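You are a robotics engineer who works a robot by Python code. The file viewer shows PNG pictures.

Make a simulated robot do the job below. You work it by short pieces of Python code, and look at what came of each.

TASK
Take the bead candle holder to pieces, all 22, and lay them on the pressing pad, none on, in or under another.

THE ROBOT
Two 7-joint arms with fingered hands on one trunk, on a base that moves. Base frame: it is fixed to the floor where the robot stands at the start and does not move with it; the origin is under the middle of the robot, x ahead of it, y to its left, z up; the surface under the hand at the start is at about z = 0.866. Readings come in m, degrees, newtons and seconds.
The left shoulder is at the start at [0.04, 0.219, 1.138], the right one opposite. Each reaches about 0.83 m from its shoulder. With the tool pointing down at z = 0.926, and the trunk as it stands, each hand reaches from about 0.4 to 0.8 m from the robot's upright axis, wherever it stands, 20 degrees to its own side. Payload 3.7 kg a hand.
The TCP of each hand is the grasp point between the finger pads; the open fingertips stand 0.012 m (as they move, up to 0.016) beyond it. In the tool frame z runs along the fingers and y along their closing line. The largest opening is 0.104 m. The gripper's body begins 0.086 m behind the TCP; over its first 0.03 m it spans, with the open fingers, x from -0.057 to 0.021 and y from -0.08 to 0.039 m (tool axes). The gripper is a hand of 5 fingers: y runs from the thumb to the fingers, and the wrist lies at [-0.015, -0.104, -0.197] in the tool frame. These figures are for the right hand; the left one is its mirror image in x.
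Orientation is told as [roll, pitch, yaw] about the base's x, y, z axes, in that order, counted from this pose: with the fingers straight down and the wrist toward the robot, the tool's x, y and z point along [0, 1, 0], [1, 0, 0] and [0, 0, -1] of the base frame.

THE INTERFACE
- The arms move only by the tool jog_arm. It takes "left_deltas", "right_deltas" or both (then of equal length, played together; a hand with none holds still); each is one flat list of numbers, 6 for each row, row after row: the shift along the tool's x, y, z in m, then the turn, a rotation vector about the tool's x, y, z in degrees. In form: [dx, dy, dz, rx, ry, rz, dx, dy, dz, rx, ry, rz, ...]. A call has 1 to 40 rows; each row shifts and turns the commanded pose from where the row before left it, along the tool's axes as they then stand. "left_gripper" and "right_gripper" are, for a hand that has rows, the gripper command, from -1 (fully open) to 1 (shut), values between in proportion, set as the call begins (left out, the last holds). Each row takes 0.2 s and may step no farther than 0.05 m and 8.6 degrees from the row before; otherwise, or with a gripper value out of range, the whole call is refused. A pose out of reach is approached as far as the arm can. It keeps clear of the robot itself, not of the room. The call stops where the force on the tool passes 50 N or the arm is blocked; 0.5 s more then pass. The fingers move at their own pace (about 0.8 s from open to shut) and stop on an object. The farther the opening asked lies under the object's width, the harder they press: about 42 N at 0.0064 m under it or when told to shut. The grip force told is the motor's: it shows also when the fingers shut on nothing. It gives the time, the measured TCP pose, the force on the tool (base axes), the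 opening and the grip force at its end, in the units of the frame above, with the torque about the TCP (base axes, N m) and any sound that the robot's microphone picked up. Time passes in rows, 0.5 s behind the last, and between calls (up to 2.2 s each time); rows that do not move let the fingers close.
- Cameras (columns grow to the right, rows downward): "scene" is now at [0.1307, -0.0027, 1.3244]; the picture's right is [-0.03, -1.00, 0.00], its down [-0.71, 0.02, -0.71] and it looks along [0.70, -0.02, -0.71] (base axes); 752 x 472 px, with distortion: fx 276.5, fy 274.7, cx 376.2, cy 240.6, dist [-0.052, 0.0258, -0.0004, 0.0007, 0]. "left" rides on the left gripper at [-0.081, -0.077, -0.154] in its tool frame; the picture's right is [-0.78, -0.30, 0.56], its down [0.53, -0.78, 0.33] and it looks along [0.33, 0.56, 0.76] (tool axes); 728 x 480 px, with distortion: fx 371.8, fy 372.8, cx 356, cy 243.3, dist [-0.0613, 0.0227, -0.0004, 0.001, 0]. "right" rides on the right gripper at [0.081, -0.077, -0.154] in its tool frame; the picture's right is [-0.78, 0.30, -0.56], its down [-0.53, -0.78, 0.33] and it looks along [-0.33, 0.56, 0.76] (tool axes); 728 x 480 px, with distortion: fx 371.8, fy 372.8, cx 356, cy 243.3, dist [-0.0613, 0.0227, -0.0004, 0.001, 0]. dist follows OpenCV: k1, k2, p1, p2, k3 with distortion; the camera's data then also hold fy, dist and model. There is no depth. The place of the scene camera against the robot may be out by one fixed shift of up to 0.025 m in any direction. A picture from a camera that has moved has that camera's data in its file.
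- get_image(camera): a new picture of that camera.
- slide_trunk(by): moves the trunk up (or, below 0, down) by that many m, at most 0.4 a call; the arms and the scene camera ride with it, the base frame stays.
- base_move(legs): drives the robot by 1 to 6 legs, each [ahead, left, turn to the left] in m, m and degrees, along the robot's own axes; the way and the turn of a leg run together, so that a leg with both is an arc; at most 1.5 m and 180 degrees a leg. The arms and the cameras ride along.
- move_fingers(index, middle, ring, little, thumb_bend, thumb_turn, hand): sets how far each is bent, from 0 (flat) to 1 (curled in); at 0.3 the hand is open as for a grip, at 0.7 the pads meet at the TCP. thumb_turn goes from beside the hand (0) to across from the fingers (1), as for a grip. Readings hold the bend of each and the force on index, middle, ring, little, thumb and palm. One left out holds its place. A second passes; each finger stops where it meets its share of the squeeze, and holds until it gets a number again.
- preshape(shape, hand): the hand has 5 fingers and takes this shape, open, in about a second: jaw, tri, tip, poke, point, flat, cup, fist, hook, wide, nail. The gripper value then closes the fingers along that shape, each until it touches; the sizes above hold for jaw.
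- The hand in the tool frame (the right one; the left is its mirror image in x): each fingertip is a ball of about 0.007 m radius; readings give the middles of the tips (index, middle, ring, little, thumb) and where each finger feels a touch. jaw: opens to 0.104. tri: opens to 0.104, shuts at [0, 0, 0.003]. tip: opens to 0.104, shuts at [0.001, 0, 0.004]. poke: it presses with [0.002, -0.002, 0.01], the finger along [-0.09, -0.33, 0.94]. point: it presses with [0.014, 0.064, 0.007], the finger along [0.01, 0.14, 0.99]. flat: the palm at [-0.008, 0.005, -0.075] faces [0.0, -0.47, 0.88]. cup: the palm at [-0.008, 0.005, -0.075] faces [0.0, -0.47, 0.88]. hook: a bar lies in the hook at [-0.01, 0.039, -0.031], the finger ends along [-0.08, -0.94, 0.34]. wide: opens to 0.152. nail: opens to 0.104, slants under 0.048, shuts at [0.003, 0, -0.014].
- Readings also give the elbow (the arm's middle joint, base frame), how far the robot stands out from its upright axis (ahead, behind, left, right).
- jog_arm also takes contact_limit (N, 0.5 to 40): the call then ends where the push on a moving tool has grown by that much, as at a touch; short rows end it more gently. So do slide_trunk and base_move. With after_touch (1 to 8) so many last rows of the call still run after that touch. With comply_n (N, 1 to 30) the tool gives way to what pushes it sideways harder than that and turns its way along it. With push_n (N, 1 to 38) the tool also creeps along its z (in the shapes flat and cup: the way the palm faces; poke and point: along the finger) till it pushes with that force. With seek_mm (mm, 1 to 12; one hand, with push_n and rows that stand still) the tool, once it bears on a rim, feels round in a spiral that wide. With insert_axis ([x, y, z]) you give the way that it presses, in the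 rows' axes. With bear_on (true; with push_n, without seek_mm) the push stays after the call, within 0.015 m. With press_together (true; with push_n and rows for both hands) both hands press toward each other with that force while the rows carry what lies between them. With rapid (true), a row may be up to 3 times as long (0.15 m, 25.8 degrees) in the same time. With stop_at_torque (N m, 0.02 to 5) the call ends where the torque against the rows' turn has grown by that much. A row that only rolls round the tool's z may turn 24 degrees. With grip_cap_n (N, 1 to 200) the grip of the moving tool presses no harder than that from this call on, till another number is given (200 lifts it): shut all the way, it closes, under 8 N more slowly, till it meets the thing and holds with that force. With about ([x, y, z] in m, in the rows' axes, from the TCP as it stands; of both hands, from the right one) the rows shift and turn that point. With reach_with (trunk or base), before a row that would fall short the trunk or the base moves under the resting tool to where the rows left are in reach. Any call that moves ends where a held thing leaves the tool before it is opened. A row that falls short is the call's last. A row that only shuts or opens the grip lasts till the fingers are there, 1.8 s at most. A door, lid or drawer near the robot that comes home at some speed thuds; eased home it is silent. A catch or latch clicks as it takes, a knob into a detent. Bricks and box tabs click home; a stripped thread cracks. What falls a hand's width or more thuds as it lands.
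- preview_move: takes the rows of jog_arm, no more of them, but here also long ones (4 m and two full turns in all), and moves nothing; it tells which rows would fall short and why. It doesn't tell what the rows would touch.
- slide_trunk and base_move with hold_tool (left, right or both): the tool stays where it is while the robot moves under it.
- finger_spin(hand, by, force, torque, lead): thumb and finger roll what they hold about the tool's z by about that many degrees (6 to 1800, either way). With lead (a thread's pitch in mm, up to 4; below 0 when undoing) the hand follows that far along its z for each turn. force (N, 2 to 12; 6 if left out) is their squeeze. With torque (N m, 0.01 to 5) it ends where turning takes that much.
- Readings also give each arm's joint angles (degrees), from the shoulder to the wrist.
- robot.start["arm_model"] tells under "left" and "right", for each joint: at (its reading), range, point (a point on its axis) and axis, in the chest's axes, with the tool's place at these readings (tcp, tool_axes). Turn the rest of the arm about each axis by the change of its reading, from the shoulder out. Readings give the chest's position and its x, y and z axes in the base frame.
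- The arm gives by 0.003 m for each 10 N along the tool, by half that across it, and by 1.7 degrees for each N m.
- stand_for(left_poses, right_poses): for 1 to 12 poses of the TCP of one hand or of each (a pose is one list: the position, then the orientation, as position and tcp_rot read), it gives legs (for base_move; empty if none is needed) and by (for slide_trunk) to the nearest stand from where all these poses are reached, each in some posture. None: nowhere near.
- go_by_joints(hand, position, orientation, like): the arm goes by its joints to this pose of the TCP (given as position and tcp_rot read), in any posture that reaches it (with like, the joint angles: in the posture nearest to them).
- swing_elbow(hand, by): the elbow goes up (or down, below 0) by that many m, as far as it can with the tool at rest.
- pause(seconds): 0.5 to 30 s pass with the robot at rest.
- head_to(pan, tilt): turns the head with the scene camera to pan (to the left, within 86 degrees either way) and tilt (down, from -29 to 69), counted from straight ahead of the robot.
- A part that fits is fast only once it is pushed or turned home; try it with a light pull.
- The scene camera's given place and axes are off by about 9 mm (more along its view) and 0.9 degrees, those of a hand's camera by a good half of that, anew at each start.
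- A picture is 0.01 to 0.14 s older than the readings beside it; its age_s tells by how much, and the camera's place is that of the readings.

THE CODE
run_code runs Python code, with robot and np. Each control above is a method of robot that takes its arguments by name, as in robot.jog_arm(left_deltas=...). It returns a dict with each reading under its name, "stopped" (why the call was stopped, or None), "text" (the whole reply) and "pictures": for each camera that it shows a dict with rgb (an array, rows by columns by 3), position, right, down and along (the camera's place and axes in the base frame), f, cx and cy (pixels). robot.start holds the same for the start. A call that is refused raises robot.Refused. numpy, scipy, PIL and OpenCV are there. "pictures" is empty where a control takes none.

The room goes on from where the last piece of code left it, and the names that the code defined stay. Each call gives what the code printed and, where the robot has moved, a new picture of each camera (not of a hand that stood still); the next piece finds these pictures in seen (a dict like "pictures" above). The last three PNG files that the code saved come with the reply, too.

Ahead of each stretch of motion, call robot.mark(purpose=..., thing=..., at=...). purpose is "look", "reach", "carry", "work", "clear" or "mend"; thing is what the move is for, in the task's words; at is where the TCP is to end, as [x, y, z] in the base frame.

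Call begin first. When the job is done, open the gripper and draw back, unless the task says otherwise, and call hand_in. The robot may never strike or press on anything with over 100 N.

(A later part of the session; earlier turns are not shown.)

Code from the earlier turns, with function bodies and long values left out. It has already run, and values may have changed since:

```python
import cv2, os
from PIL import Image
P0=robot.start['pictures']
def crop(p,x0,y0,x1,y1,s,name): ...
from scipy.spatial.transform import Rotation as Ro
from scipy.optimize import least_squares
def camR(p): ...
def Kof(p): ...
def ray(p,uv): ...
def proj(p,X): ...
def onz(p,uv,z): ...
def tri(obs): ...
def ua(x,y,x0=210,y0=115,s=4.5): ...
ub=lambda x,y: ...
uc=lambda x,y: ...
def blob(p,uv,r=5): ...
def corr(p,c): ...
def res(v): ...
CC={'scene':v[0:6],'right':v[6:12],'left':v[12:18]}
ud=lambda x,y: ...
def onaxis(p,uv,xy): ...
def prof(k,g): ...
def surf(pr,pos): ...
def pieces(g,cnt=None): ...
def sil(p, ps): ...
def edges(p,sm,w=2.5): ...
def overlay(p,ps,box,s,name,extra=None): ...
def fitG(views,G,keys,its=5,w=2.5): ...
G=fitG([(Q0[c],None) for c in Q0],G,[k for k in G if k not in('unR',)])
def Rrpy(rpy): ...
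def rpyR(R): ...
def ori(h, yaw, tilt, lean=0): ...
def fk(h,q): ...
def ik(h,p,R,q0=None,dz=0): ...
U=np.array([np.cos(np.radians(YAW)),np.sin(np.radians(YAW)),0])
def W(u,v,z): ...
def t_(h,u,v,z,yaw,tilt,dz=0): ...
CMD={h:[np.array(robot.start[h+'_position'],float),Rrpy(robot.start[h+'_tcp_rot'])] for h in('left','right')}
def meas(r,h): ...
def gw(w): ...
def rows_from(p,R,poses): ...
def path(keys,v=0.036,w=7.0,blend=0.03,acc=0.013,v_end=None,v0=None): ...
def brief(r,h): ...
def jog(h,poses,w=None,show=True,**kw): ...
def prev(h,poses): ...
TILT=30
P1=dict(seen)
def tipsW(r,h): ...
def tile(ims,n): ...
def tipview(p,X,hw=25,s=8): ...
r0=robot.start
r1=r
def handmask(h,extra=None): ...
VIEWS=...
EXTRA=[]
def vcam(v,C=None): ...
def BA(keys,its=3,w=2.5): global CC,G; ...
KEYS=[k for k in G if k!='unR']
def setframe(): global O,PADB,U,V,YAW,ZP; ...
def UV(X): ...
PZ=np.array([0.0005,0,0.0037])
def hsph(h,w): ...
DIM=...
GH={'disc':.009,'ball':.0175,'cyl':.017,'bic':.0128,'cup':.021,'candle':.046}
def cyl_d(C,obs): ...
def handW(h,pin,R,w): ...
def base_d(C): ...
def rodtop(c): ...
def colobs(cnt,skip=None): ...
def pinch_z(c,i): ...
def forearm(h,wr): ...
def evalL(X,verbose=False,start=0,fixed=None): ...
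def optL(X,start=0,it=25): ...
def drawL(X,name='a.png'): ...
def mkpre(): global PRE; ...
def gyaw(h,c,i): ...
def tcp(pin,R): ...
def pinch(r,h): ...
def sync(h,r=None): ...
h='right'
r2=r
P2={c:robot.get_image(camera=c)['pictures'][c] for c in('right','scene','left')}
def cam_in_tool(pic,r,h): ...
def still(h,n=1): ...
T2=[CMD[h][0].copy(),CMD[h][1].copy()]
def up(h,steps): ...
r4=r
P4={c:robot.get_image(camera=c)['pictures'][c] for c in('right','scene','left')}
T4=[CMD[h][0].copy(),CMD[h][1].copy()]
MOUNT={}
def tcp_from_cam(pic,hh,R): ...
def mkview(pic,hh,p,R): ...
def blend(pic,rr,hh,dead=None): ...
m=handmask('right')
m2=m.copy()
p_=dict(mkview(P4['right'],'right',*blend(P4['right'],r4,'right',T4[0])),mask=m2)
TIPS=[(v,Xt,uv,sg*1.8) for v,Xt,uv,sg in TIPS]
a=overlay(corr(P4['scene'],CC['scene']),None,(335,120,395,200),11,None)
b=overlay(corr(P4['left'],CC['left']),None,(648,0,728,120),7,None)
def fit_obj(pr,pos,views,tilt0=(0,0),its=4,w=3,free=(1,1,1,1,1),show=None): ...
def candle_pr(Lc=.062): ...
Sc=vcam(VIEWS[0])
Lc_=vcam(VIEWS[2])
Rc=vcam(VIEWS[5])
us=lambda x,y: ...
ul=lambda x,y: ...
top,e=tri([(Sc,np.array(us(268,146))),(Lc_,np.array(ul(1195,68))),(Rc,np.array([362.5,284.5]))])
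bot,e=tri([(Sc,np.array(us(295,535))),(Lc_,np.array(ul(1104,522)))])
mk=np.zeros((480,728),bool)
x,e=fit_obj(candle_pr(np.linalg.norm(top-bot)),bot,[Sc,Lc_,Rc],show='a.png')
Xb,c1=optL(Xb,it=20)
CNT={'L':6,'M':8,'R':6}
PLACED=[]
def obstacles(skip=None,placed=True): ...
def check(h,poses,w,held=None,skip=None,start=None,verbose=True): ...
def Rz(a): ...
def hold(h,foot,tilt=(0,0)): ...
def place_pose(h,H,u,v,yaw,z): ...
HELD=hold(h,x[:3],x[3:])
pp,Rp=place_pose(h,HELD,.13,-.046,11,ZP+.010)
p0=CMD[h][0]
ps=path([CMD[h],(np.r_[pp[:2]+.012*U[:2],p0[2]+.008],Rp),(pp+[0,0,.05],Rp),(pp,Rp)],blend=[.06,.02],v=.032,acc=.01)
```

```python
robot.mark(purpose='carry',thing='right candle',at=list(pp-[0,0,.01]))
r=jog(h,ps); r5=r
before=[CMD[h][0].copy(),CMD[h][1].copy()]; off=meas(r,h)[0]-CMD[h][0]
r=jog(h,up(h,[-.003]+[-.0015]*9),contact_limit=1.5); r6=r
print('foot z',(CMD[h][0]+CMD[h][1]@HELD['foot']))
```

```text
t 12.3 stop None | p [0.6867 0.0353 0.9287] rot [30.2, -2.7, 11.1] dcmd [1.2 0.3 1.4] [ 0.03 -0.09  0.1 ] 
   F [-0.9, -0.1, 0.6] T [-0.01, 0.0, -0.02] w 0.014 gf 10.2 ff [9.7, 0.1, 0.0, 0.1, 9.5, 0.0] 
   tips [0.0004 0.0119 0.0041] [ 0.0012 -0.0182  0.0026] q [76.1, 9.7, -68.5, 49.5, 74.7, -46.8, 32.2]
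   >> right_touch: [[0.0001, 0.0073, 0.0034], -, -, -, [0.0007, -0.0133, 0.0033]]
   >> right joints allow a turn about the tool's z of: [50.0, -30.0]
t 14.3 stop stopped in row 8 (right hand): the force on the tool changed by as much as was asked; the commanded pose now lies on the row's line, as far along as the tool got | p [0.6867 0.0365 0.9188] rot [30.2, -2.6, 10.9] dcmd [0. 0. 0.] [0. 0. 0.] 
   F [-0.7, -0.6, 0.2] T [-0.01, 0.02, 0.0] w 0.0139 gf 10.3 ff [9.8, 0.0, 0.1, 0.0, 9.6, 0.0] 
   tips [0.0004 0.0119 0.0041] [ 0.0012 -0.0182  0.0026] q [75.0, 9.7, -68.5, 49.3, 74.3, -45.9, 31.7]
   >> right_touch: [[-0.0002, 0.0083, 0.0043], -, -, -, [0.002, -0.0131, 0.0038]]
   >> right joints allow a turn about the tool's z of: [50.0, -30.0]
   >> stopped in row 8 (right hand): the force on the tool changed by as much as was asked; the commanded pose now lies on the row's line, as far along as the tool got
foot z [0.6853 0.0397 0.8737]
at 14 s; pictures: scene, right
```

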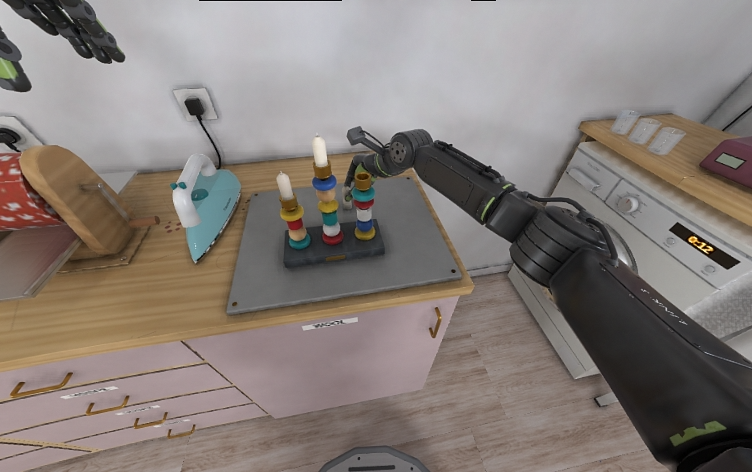

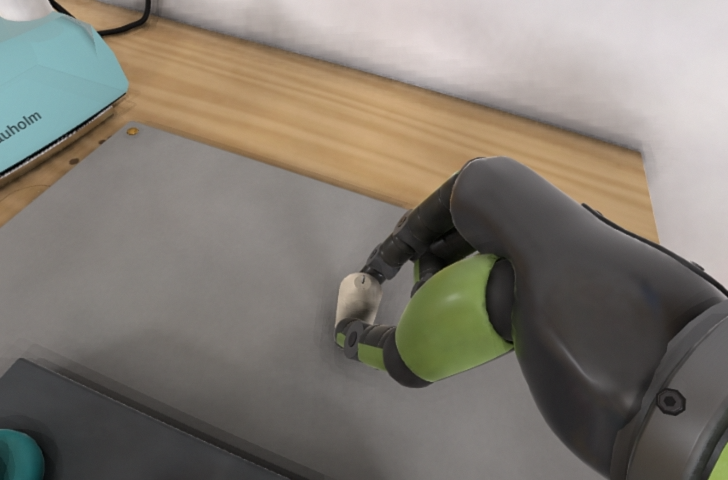

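```python
P6=dict(seen)
robot.mark(purpose='clear',thing='right candle',at=list(CMD[h][0]))
r=jog(h,still(h,1),w=.044); r7=r
P7={c:robot.get_image(camera=c)['pictures'][c] for c in('right','scene','left')}
Image.fromarray(tile([overlay(P6['right'],None,(300,230,440,390),4,None),overlay(P7['right'],None,(300,230,440,390),4,None),overlay(P7['left'],None,(590,0,728,160),4,None)],3)).save('a.png')
```

```text
t 15.8 stop None | p [0.6867 0.0366 0.9185] rot [30.2, -2.6, 10.9] dcmd [ 0.   0.1 -0.3] [0. 0. 0.] 
   F [0.4, 0.5, 0.7] T [0.04, 0.02, 0.02] w 0.0438 gf 0.0 ff [0.0, 0.1, 0.0, 0.0, 0.0, 0.0] 
   tips [0.0003 0.0308 0.0033] [ 0.0005 -0.0305  0.0029] q [75.0, 9.7, -68.5, 49.4, 74.3, -45.9, 31.7]
   >> right joints allow a turn about the tool's z of: [50.0, -30.0]
at 16 s; pictures: scene, right, a.png
```

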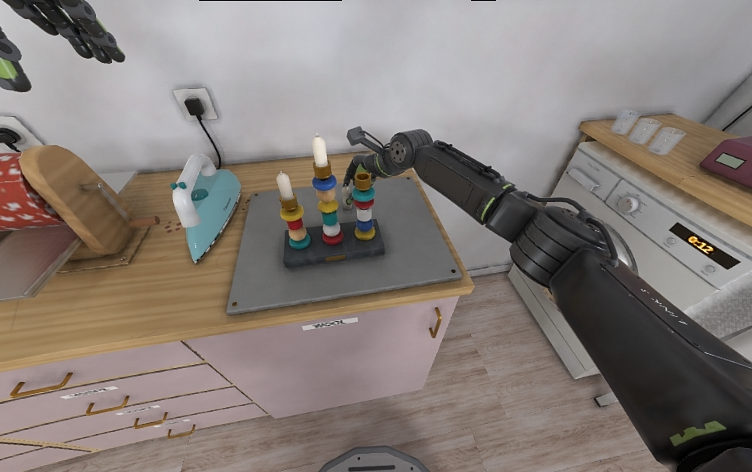

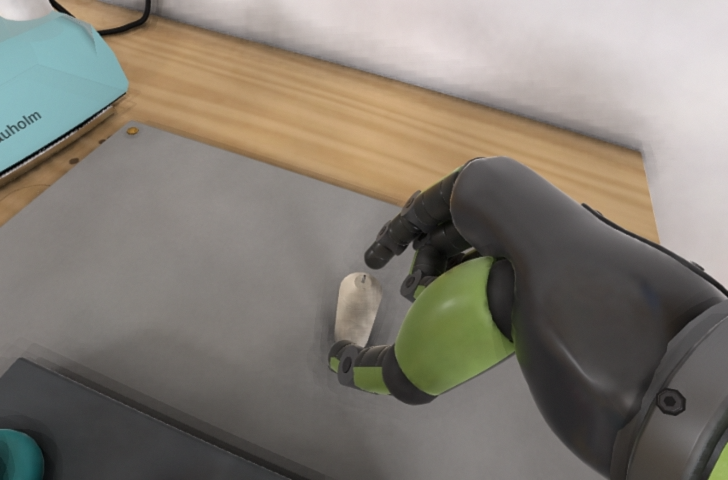

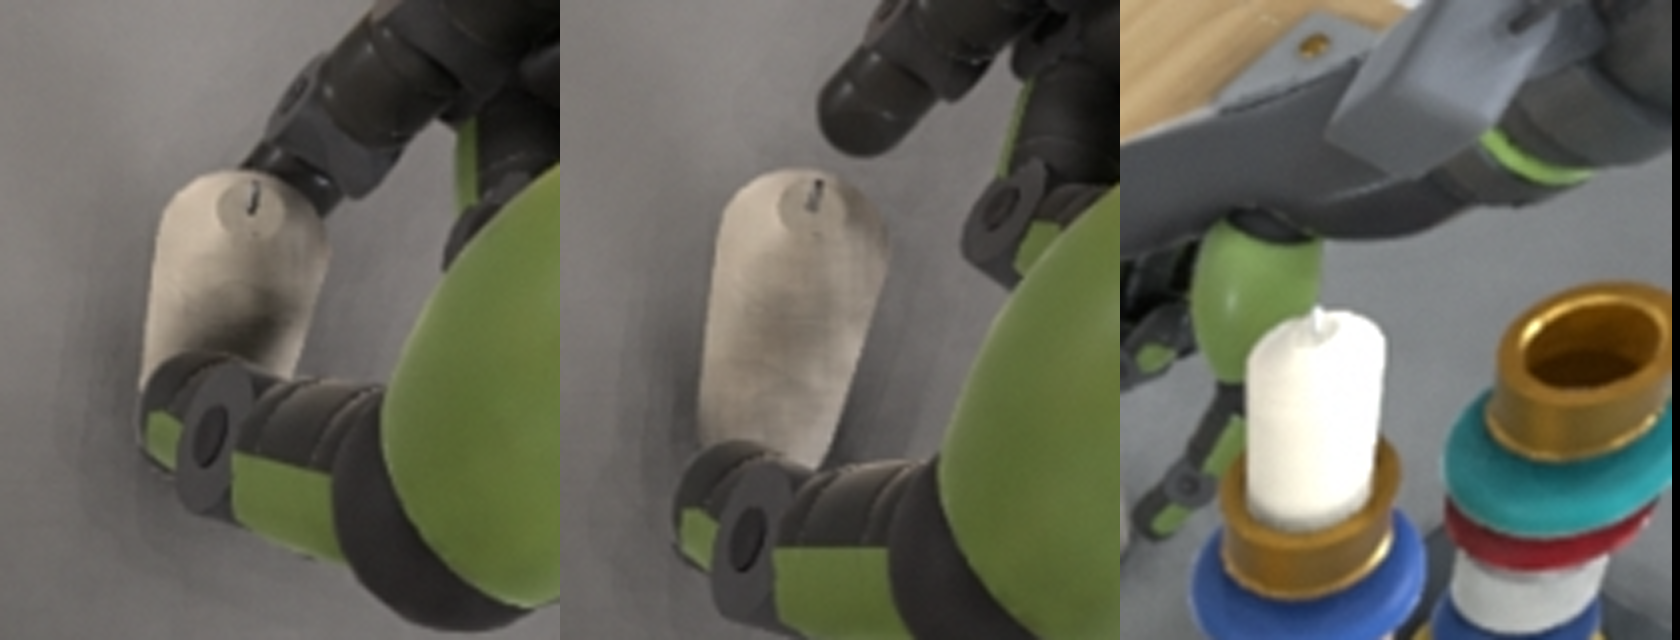

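```python
ZP=0.873
PLACED.append(dict(k='candle',n='R candle',xy=(CMD[h][0]+CMD[h][1]@HELD['foot'])[:2]))
CMD[h][0]=CMD[h][0]-[.0005,.0005,.0005]
NAME={'L':'left','M':'middle','R':'right'}
def xh(h,R):
    d=R[:,0]*(1 if h=='right' else -1); d=d.copy(); d[2]=0; return d/np.linalg.norm(d)   # level direction toward the open (index) side
def grasp_pose(h,c,i,yaw=None,dz=0,dxy=(0,0)):
    R=ori(h,gyaw(h,c,i) if yaw is None else yaw,TILT)
    return tcp([G[c+'x']+dxy[0],G[c+'y']+dxy[1],pinch_z(c,i)+dz],R),R
pg,Rg=grasp_pose(h,'M',7)
p0,R_=CMD[h]
pre=pg-xh(h,Rg)*.02+[0,0,.05]
ps=path([CMD[h],(np.r_[p0[:2],pre[2]],R_),(pre,Rg),(pg,Rg)],blend=[.09,.025],v=.036,acc=.011)
check(h,ps,.044); check(h,ps[:-3],.044); prev(h,ps)
for p,R in ps: print(UV(p),p[2])
```

```text
clearance hand 0.005@15 forearm 0.051@0 base 0.044@0 held 1.000@0 rows 16
clearance hand 0.006@0 forearm 0.051@0 base 0.044@0 held 1.000@0 rows 13
16 rows: every row is in reach
right fingertips at the last pose, as now bent (base frame): [[0.578, 0.063, 1.104], [0.544, 0.03, 1.145], [0.541, 0.012, 1.143], [0.54, -0.001, 1.143], [0.518, 0.063, 1.105]]
[ 0.1317 -0.0484] 0.9235063011892524
[ 0.1317 -0.0484] 0.9391252047570096
[ 0.1317 -0.0484] 0.9651567107032715
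[ 0.1317 -0.0484] 0.9992343184874688
[ 0.1317 -0.0484] 1.0333119262716663
[ 0.1317 -0.0484] 1.0673895340558637
[ 0.1312 -0.0483] 1.1009523156558343
[ 0.1242 -0.047 ] 1.1278580278351726
[ 0.1089 -0.044 ] 1.1463178552857833
[ 0.0852 -0.0393] 1.1563317980076666
[ 0.0537 -0.0332] 1.1583171249578865
[ 0.0203 -0.0266] 1.1583070611001383
[-0.0004 -0.0179] 1.146865995755093
[-0.0013 -0.0091] 1.1257192704377033
[-0.0006 -0.0038] 1.1121842683978458
[-0.0003 -0.0023] 1.1083171249578865
at 16 s; pictures: scene
```

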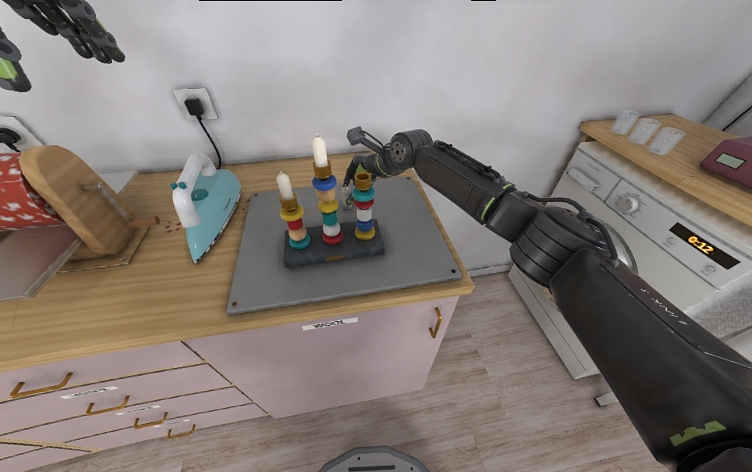

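```python
robot.mark(purpose='reach',thing='middle candle',at=list(pg))
r=jog(h,ps); ra=r
PA={c:robot.get_image(camera=c)['pictures'][c] for c in('right',)}
def settle(h,r,pic=None,k=.35):
    m=meas(r,h)[0]
    if pic is not None: m=(m+tcp_from_cam(pic,h,CMD[h][1]))/2
    e=m-CMD[h][0]; CMD[h][0]=CMD[h][0]+k*e; print('pose err',np.round(e*1000,1))
settle(h,r,PA['right'])
def myview(pic,h,mask=False):
    q=corr(mkview(pic,h,*CMD[h]),CC[h])
    if mask: q['mask']=handmask(h)
    return q
_=overlay(myview(PA['right'],h),pieces(G,CNT),(220,220,460,440),4,'a.png')
r=jog(h,still(h,1),w=0,grip_cap_n=10)
```

```text
t 19.5 stop None | p [0.5479 0.0612 1.1079] rot [29.9, -0.1, 0.3] dcmd [-1.  -1.4 -0.4] [-0.1 -0.1  0.3] 
   F [0.6, 0.0, 0.2] T [-0.01, 0.01, 0.02] w 0.0438 gf 0.1 ff [0.0, 0.0, 0.1, 0.0, 0.1, 0.0] 
   tips [0.0003 0.0308 0.0033] [ 0.0005 -0.0305  0.0029] q [93.6, 19.5, -69.6, 91.7, 65.5, -74.6, 81.9]
   >> right joints allow a turn about the tool's z of: [100.0, -130.0]
pose err [-1.2 -1.6 -1.5]
t 21.2 stop None | p [0.5481 0.0614 1.1078] rot [29.9, -0.1, 0.3] dcmd [-0.4 -0.6  0. ] [-0.1 -0.1  0.3] 
   F [0.6, 0.0, 0.3] T [-0.03, 0.0, -0.01] w 0.0136 gf 9.7 ff [9.5, 0.0, 0.0, 0.1, 9.1, 0.0] 
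   tips [0.0003 0.0131 0.005 ] [-0.0003 -0.017   0.0034] q [93.6, 19.5, -69.6, 91.7, 65.5, -74.6, 81.9]
   >> right_touch: [[0.0016, 0.0094, 0.0051], -, -, -, [-0.0014, -0.0117, 0.0032]]
   >> right joints allow a turn about the tool's z of: [100.0, -130.0]
at 21 s; pictures: scene, right, a.png
```

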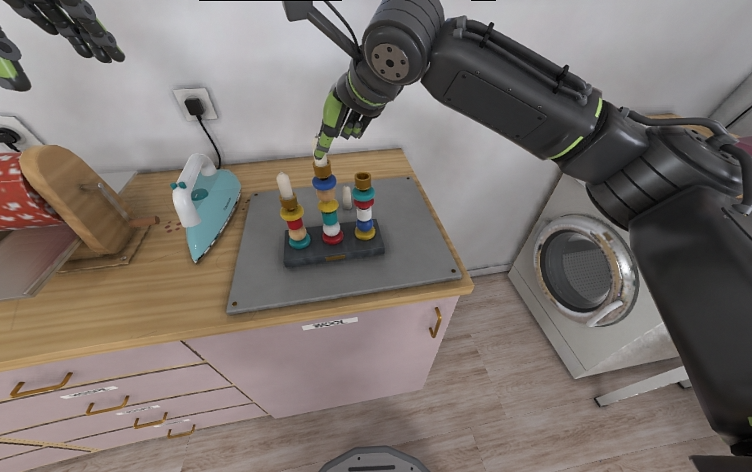

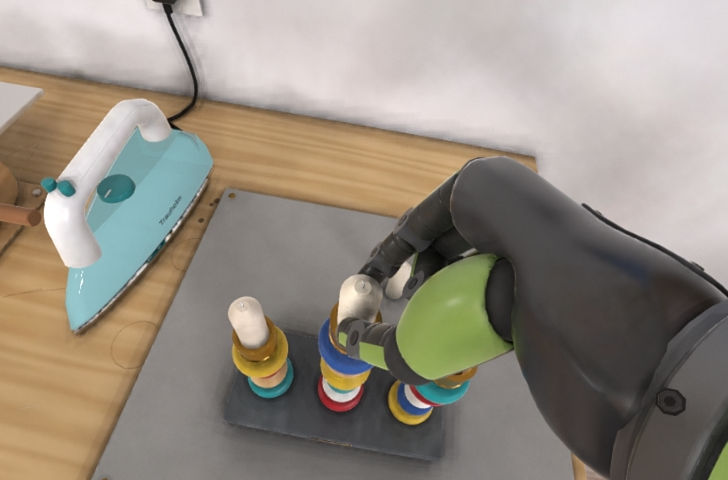

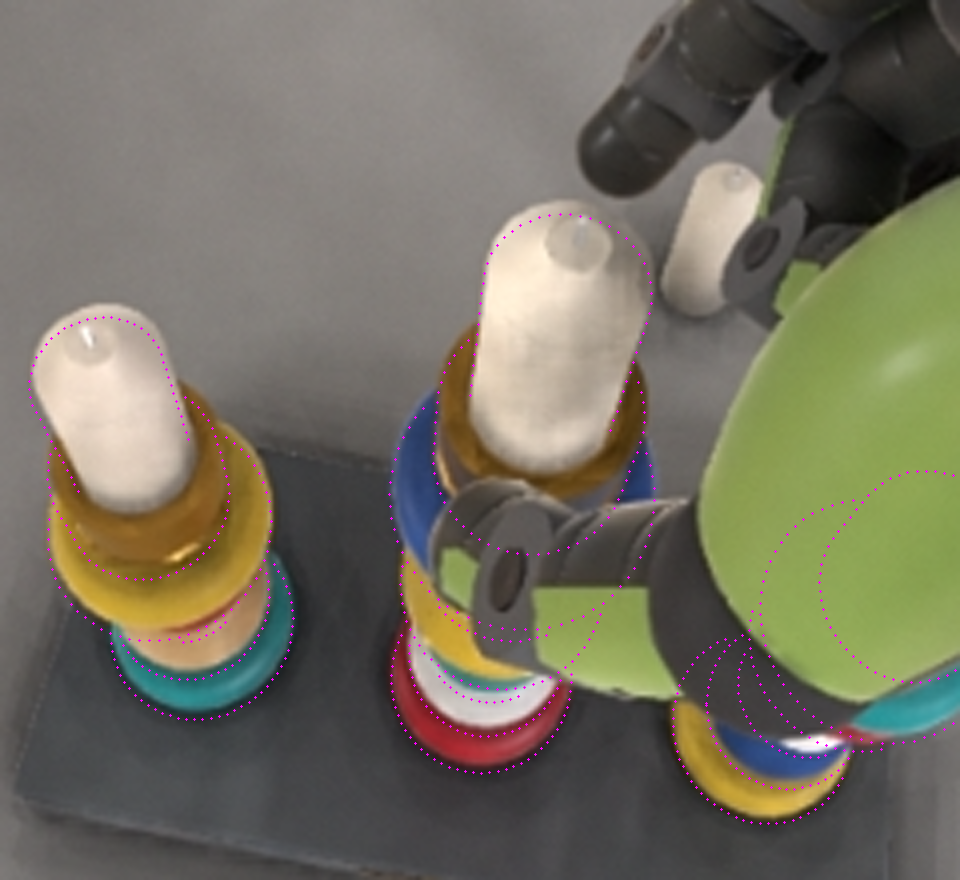

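```python
def localize(h,pic,cnt=None,mask=None,apply=True,sig=.0015):
    base=myview(pic,h,True)
    if mask is not None: base['mask']=base['mask']|mask
    ps_=pieces(G,cnt or CNT); d=np.zeros(3)
    if not ps_: return d
    A=np.concatenate([y[3] for y in ps_]); off=np.r_[0,np.cumsum([len(x[3]) for x in ps_])]
    for w in(5,3,2.5):
        p=dict(base,position=base['position']+d); sm=sil(p,ps_)
        if len(sm)<25: print('localize: too few'); return d*0
        e,ok=edges(p,sm,w); sm=[s for s,o in zip(sm,ok) if o]; e=e[ok]
        Xs=np.array([A[off[s[0]]+s[1]]*(1-s[3])+A[off[s[0]]+s[2]]*s[3] for s in sm]); n=np.array([s[4] for s in sm])
        def rs(x):
            q=((proj(dict(base,position=base['position']+x),Xs)-e)*n).sum(1)/.6
            return np.r_[.3*np.sign(q)*np.sqrt(2*(np.sqrt(1+q*q)-1)),x/sig]
        s=least_squares(rs,d,x_scale=.001); d=s.x
    print('localize',np.round(d*1000,1),'n',len(sm),'med %.2f'%np.median(np.abs(((proj(dict(base,position=base['position']+d),Xs)-e)*n).sum(1))))
    if apply: CMD[h][0]=CMD[h][0]+d
    return d
localize(h,PA['right'])
CNT['M']=7
def carry_path(h,H,u,v,yaw,lift,extra=.012,gap=.006,vmax=.034,via=None):
    pp,Rp=place_pose(h,H,u,v,yaw,ZP+gap); p0,R_=CMD[h]; b=.02
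    top=p0+[0,0,lift+b]
    mid=np.r_[pp[:2],max(pp[2]+.07,min(top[2],via if via else top[2]))]
    return path([CMD[h],(top,R_),(mid,Rp),(pp,Rp)],blend=[b,.06],v=vmax,acc=.009,v0=.004),pp,Rp
ps,pp,Rp=carry_path(h,HELD,.168,-.097,-11,.022,via=1.09)
check(h,ps[3:],.021,'candle',start=ps[2]); prev(h,ps)
def setdown(h,H,n=7):
    r=jog(h,up(h,[-.002]+[-.0015]*(n-1)),contact_limit=1.5,show=False)
    print('setdown:',(r['stopped'] or 'NO TOUCH')[:17],'foot',CMD[h][0]+CMD[h][1]@H['foot'],'F',r[h+'_force'],'w',r[h+'_width'],[l for l in r['text'].split('\n') if 'sound' in l or 'heard' in l]); return r
for p,R in ps: print(UV(p),round(p[2],3),np.round(rpyR(R),1))
```

```text
localize [-1.8 -0.3 -1. ] n 372 med 0.24
clearance hand 0.031@12 forearm 0.056@13 base 0.085@13 held 0.018@1 rows 14
17 rows: every row is in reach
right fingertips at the last pose, as now bent (base frame): [[0.744, -0.01, 0.922], [0.719, -0.041, 0.965], [0.712, -0.059, 0.964], [0.709, -0.072, 0.964], [0.715, -0.005, 0.921]]
[-0.0026 -0.0028] 1.11 [30.  0.  0.]
[-0.0026 -0.0028] 1.123 [30.  0.  0.]
[-0.0005 -0.004 ] 1.14 [30.  0.  0.]
[ 0.0165 -0.0138] 1.142 [30.  -0.3 -1.2]
[ 0.0427 -0.0288] 1.133 [30.  -0.7 -2.9]
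[ 0.069  -0.0439] 1.124 [30.  -1.1 -4.6]
[ 0.0952 -0.0589] 1.115 [30.  -1.5 -6.3]
[ 0.1214 -0.0739] 1.106 [30.1 -1.9 -8. ]
[ 0.1432 -0.0865] 1.093 [30.1 -2.3 -9.7]
[ 0.1581 -0.095 ] 1.074 [ 30.2  -2.6 -11. ]
[ 0.1661 -0.0996] 1.049 [ 30.2  -2.6 -11. ]
[ 0.1676 -0.1005] 1.019 [ 30.2  -2.6 -11. ]
[ 0.1676 -0.1005] 0.988 [ 30.2  -2.6 -11. ]
[ 0.1676 -0.1005] 0.959 [ 30.2  -2.6 -11. ]
[ 0.1676 -0.1005] 0.939 [ 30.2  -2.6 -11. ]
[ 0.1676 -0.1005] 0.927 [ 30.2  -2.6 -11. ]
[ 0.1676 -0.1005] 0.924 [ 30.2  -2.6 -11. ]
at 21 s; pictures: scene
```

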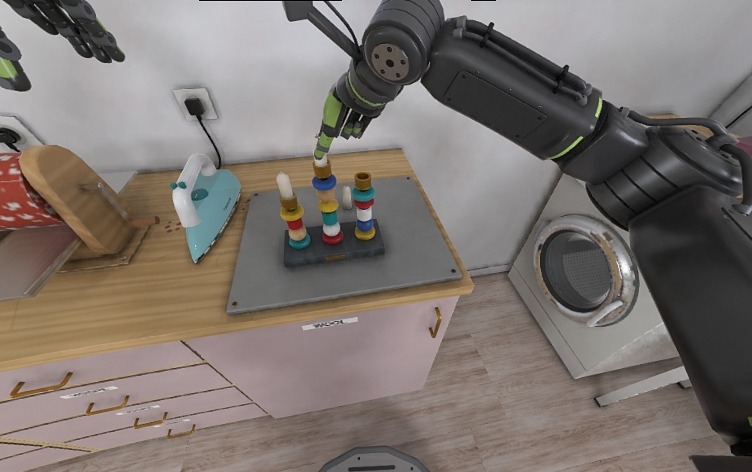

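```python
ps,pp,Rp=carry_path(h,HELD,.168,-.097,-11,.028,via=1.09)
robot.mark(purpose='carry',thing='middle candle',at=list(pp-[0,0,.006]))
r=jog(h,ps)
if not r['stopped'] and r[h+'_width']>.01:
    settle(h,r); r=setdown(h,HELD)
```

```text
t 24.9 stop None | p [ 0.7313 -0.0097  0.9247] rot [30.4, -2.7, -10.7] dcmd [2.1 0.6 0.6] [ 0.19 -0.13  0.31] 
   F [-0.5, -0.1, -0.3] T [-0.01, 0.0, -0.04] w 0.0134 gf 10.0 ff [9.4, 0.0, 0.0, 0.0, 9.3, 0.0] 
   tips [0.0003 0.0131 0.005 ] [ 0.001  -0.0167  0.0032] q [77.9, 10.8, -74.1, 49.1, 56.8, -45.3, 62.9]
   >> right_touch: [[0.0023, 0.008, 0.0049], -, -, -, [0.0001, -0.0119, 0.0032]]
   >> right joints allow a turn about the tool's z of: [40.0, -20.0]
pose err [2.1 0.6 0.6]
setdown: stopped in row 6  foot [ 0.7313 -0.0062  0.8728] F [0.3, 0.1, 1.3] w 0.0131 []
at 27 s; pictures: scene, right
```

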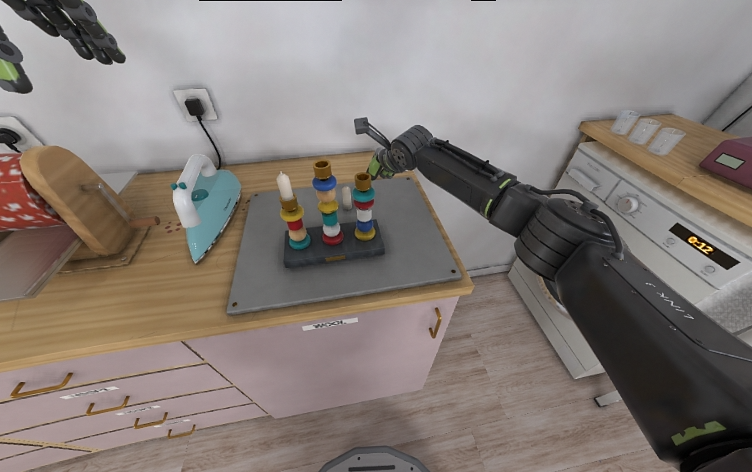

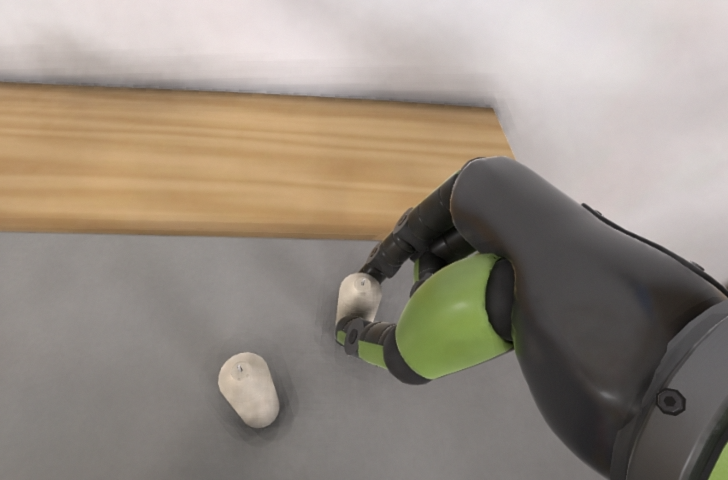

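```python
def record(h,H,k,n):
    PLACED.append(dict(k=k,n=n,xy=(CMD[h][0]+CMD[h][1]@H['foot'])[:2]))
def grasp_pose(h,c,i,yaw=None,dz=0,lean=0):
    R=ori(h,gyaw(h,c,i) if yaw is None else yaw,TILT,lean)
    return tcp([G[c+'x'],G[c+'y'],pinch_z(c,i)+dz],R)-BIAS[h]*R[:,1],R
BIAS={'right':.001,'left':0}
def reach_path(h,pg,Rg,side=.03,above=.04,zmin=0,b0=.08,vmax=.036):
    p0,R_=CMD[h]; pre=pg-xh(h,Rg)*side+[0,0,above]
    return still(h,1)+path([CMD[h],(np.r_[p0[:2],max(pre[2],zmin)],R_),(pre,Rg),(pg,Rg)],blend=[b0,.025],v=vmax,acc=.011,v0=.005)
record(h,HELD,'candle','M candle')
pg,Rg=grasp_pose(h,'R',5)
ps=reach_path(h,pg,Rg,side=.025,above=.04); w=.048
check(h,ps,w); check(h,ps[4:-2],w,start=ps[3]); prev(h,ps)
def do_reach(h,ps,w,thing,cnt=None):
    robot.mark(purpose='reach',thing=thing,at=list(ps[-1][0]))
    r=jog(h,ps,w=w)
    pic=robot.get_image(camera=h)['pictures'][h]; settle(h,r,pic); localize(h,pic,cnt)
    print('off target',np.round((CMD[h][0]-ps[-1][0])*1000,1))
    overlay(myview(pic,h),pieces(G,cnt or CNT),(240,210,480,450),3,'a.png')
    return r,pic
r,pic=do_reach(h,ps,w,'right cup')
```

```text
clearance hand 0.006@0 forearm 0.054@0 base 0.075@0 held 1.000@0 rows 15
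clearance hand 0.011@8 forearm 0.077@0 base 0.108@0 held 1.000@0 rows 9
15 rows: every row is in reach
right fingertips at the last pose, as now bent (base frame): [[0.571, -0.004, 1.035], [0.556, -0.042, 1.084], [0.554, -0.061, 1.082], [0.553, -0.073, 1.08], [0.541, -0.004, 1.036]]
t 30.8 stop None | p [ 0.5569 -0.0081  1.0379] rot [29.9, 0.0, -0.1] dcmd [-1.3 -1.3  1.4] [-0.1  0.  -0.1] 
   F [0.1, 0.2, 0.0] T [0.02, 0.01, 0.03] w 0.0492 gf 0.0 ff [0.0, 0.0, 0.1, 0.0, 0.0, 0.1] 
   tips [0.0016 0.031  0.0046] [ 0.001  -0.0332  0.0024] q [83.8, 31.1, -69.4, 99.1, 62.1, -68.8, 77.7]
   >> right joints allow a turn about the tool's z of: [120.0, -140.0]
pose err [-0.7 -0.2  1.4]
localize [-0.1  0.   0.4] n 618 med 0.25
off target [-0.3 -0.1  0.8]
at 31 s; pictures: scene, right, a.png
```

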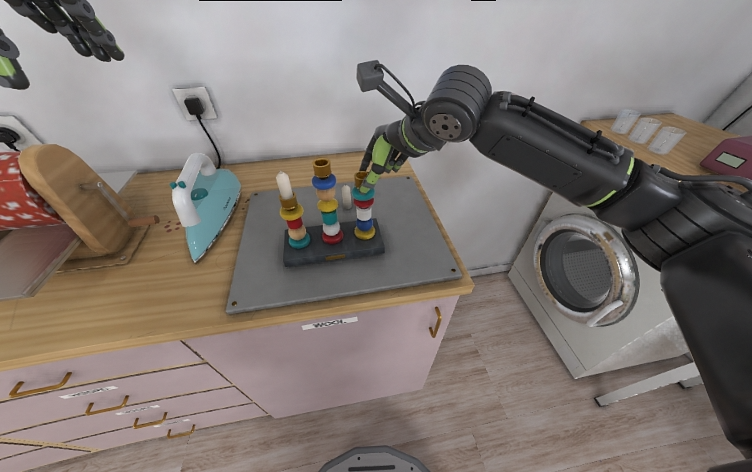

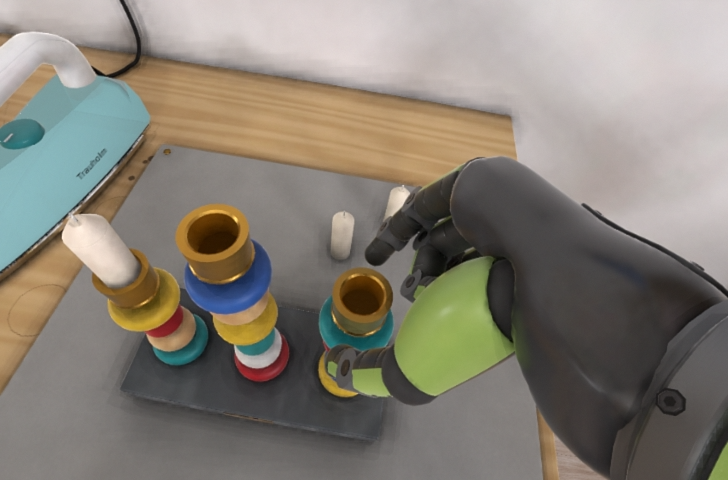

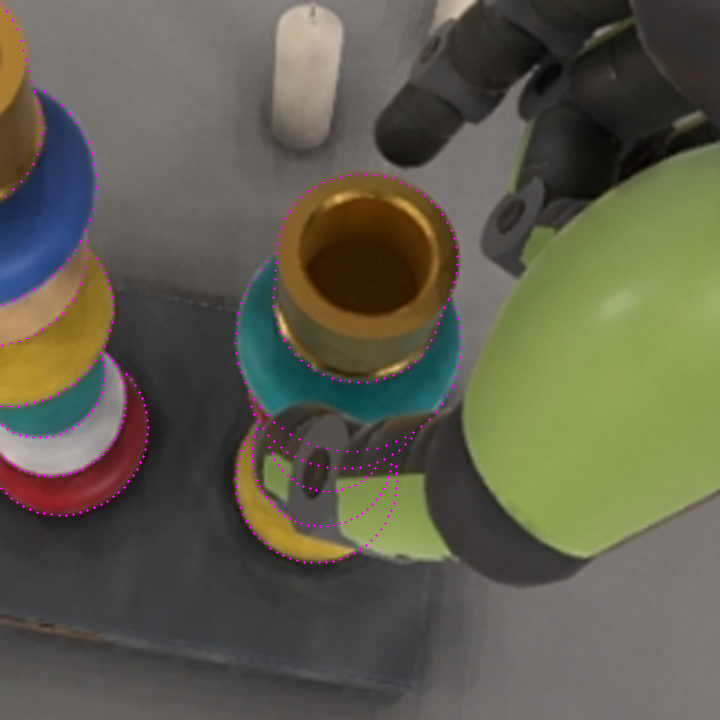

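```python
r=jog(h,still(h,1),w=0,grip_cap_n=12)
TG=[CMD[h][0].copy(),CMD[h][1].copy()]
robot.mark(purpose='work',thing='right cup',at=list(CMD[h][0]+[0,0,.027]))
r=jog(h,up(h,[.002,.005,.005,.005,.005,.005]),contact_limit=2.8)
PB={c:robot.get_image(camera=c)['pictures'][c] for c in('right','scene','left')}
Image.fromarray(tile([overlay(PB['scene'],None,(335,145,395,215),10,None),overlay(PB['left'],None,(638,20,728,130),7,None)],2)).save('a.png')
```

```text
t 32.9 stop None | p [ 0.5584 -0.0076  1.0384] rot [29.9, -0.1, -0.2] dcmd [ 0.5 -0.7  1.1] [-0.1 -0.1 -0.2] 
   F [0.5, -1.6, -0.2] T [-0.04, -0.03, -0.03] w 0.022 gf 12.1 ff [11.4, 0.1, 0.1, 0.1, 10.4, 0.1] 
   tips [0.0008 0.0177 0.0037] [-0.0004 -0.0204  0.003 ] q [83.8, 31.1, -69.4, 99.0, 62.0, -68.8, 77.6]
   >> right_touch: [[-0.0004, 0.0139, 0.004], -, -, -, [0.0009, -0.015, 0.003]]
   >> right joints allow a turn about the tool's z of: [120.0, -140.0]
t 34.0 stop stopped in row 3 (right hand): the force on the tool changed by as much as was asked; the commanded pose now lies on the row's line, as far along as the tool got | p [ 0.5585 -0.0071  1.0387] rot [29.9, -0.2, -0.1] dcmd [0. 0. 0.] [0. 0. 0.] 
   F [1.2, -1.8, 0.0] T [0.0, -0.05, 0.05] w 0.022 gf 12.3 ff [12.7, 0.1, 0.0, 0.0, 10.9, 0.0] 
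   tips [-0.0005  0.0181  0.0042] [-0.0004 -0.0204  0.003 ] q [83.7, 31.0, -69.2, 99.1, 61.9, -68.8, 77.6]
   >> right_touch: [[-0.0009, 0.0145, 0.003], -, -, -, [0.0013, -0.0148, 0.0033]]
   >> right joints allow a turn about the tool's z of: [120.0, -140.0]
   >> stopped in row 3 (right hand): the force on the tool changed by as much as was asked; the commanded pose now lies on the row's line, as far along as the tool got
at 34 s; pictures: scene, right, a.png
```

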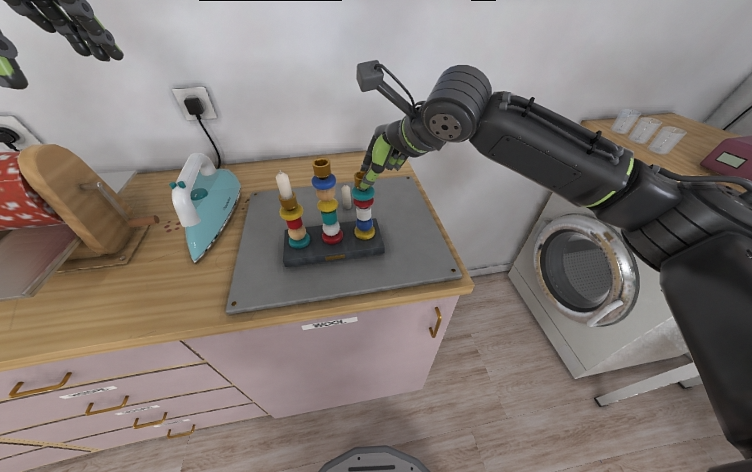

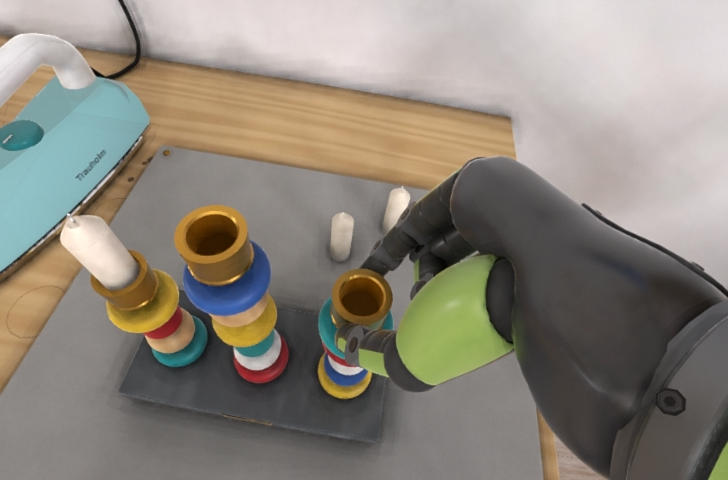

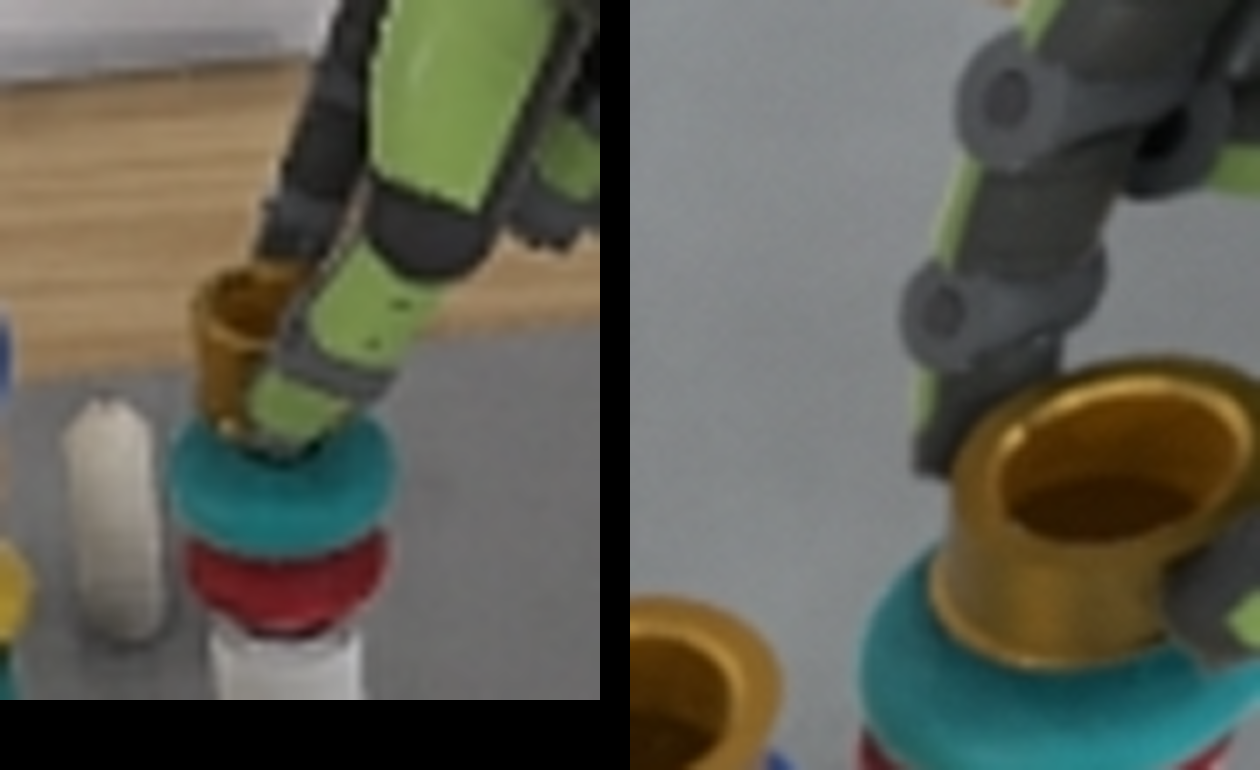

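```python
print(r['right_position'],TG[0])
CMD[h][1]=TG[1].copy()
ps=up(h,[.001,.0013,.0012,0,0,0])
r=jog(h,ps); print(r['right_mean force'])
PC={c:robot.get_image(camera=c)['pictures'][c] for c in('right','scene','left')}
def diffim(a,b,box,s):
    x0,y0,x1,y1=box; A=a['rgb'][y0:y1,x0:x1].astype(int);B=b['rgb'][y0:y1,x0:x1].astype(int)
    return cv2.resize(np.clip(128+2*(B-A),0,255).astype(np.uint8),None,fx=s,fy=s,interpolation=cv2.INTER_CUBIC)
Image.fromarray(tile([diffim(PB['scene'],PC['scene'],(270,140,400,280),5),diffim(PB['left'],PC['left'],(520,20,728,300),3)],2)).save('a.png')
```

```text
[0.5585, -0.0071, 1.0387] [ 0.5579 -0.0069  1.0373]
t 35.2 stop None | p [ 0.5579 -0.0065  1.0401] rot [29.8, -0.1, -0.1] dcmd [-0.6  0.6 -2.1] [-0.2 -0.1 -0.1] 
   F [0.0, -0.7, -6.4] T [-0.01, 0.0, 0.01] w 0.022 gf 12.2 ff [11.3, 0.0, 0.1, 0.0, 11.4, 0.1] 
   tips [-0.0005  0.0181  0.0042] [-0.0004 -0.0204  0.003 ] q [83.9, 30.9, -69.1, 98.9, 62.2, -69.0, 77.4]
   >> right_touch: [[-0.0014, 0.0144, 0.004], -, -, -, [0.0, -0.0149, 0.0028]]
   >> right joints allow a turn about the tool's z of: [120.0, -140.0]
[0.86, -0.94, -4.69]
at 35 s; pictures: scene, a.png
```

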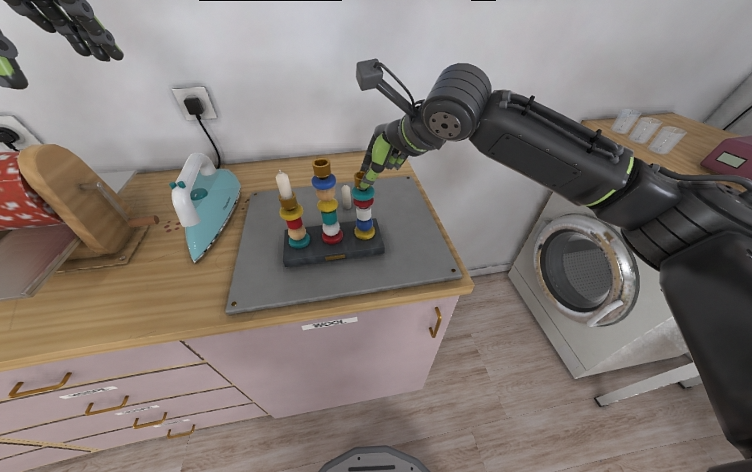

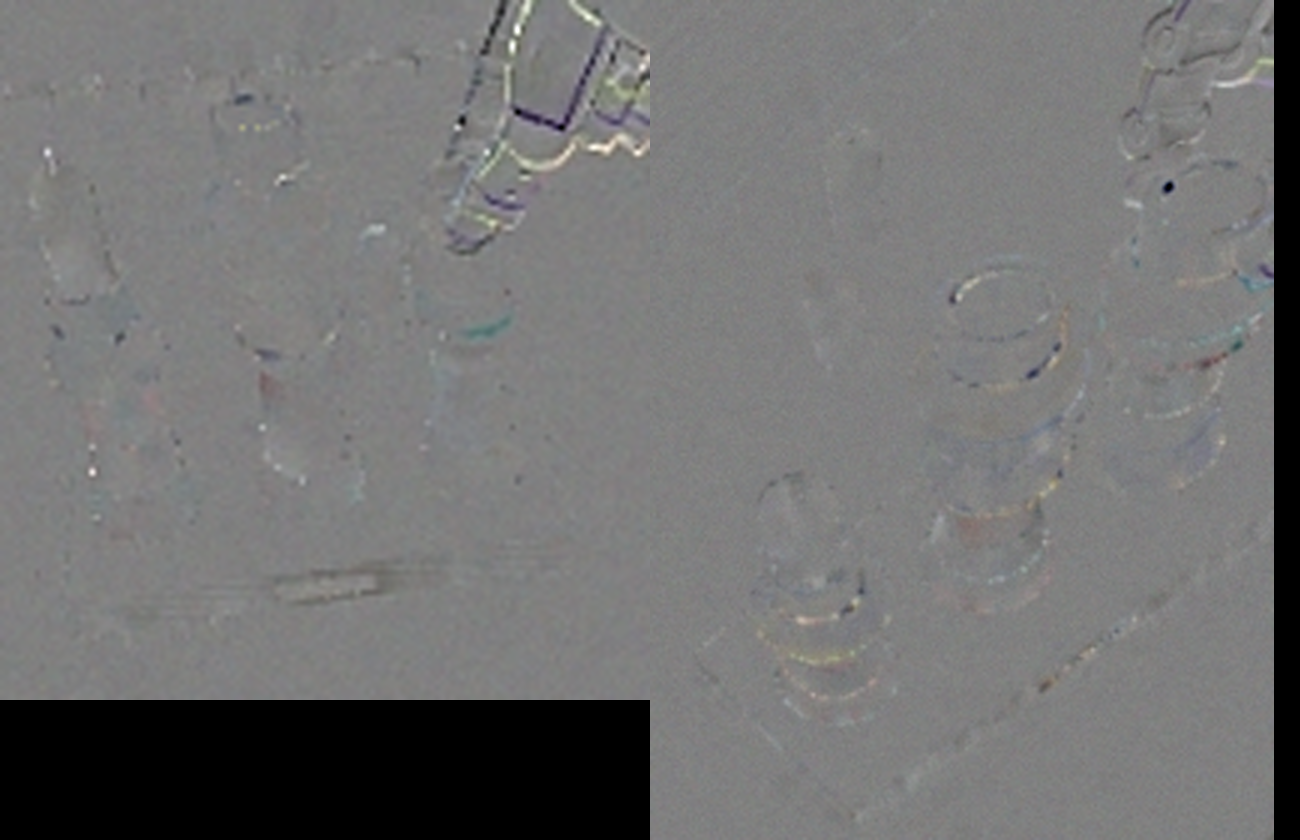

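```python
ps=up(h,[.001,.001,.001,0,0,0,0])
r=jog(h,ps); print(r['right_mean force'])
PD={c:robot.get_image(camera=c)['pictures'][c] for c in('right','scene','left')}
Image.fromarray(tile([diffim(PB['scene'],PD['scene'],(270,140,400,280),5),diffim(PB['left'],PD['left'],(520,20,728,300),3)],2)).save('a.png')
```

```text
t 36.7 stop None | p [ 0.5584 -0.0056  1.0433] rot [29.8, -0.1, -0.1] dcmd [-0.1  1.5 -1.9] [-0.2 -0.1 -0.1] 
   F [0.1, 0.6, -10.4] T [-0.02, -0.02, 0.04] w 0.0217 gf 12.0 ff [10.7, 0.0, 0.0, 0.0, 11.2, 0.0] 
   tips [-0.0005  0.0181  0.0042] [-0.0004 -0.0204  0.003 ] q [84.1, 30.7, -69.0, 98.8, 62.3, -69.3, 77.5]
   >> right_touch: [[-0.0014, 0.0143, 0.0047], -, -, -, [-0.0001, -0.0149, 0.0038]]
   >> right joints allow a turn about the tool's z of: [120.0, -130.0]
[-0.59, 0.93, -10.68]
at 37 s; pictures: scene, a.png
```

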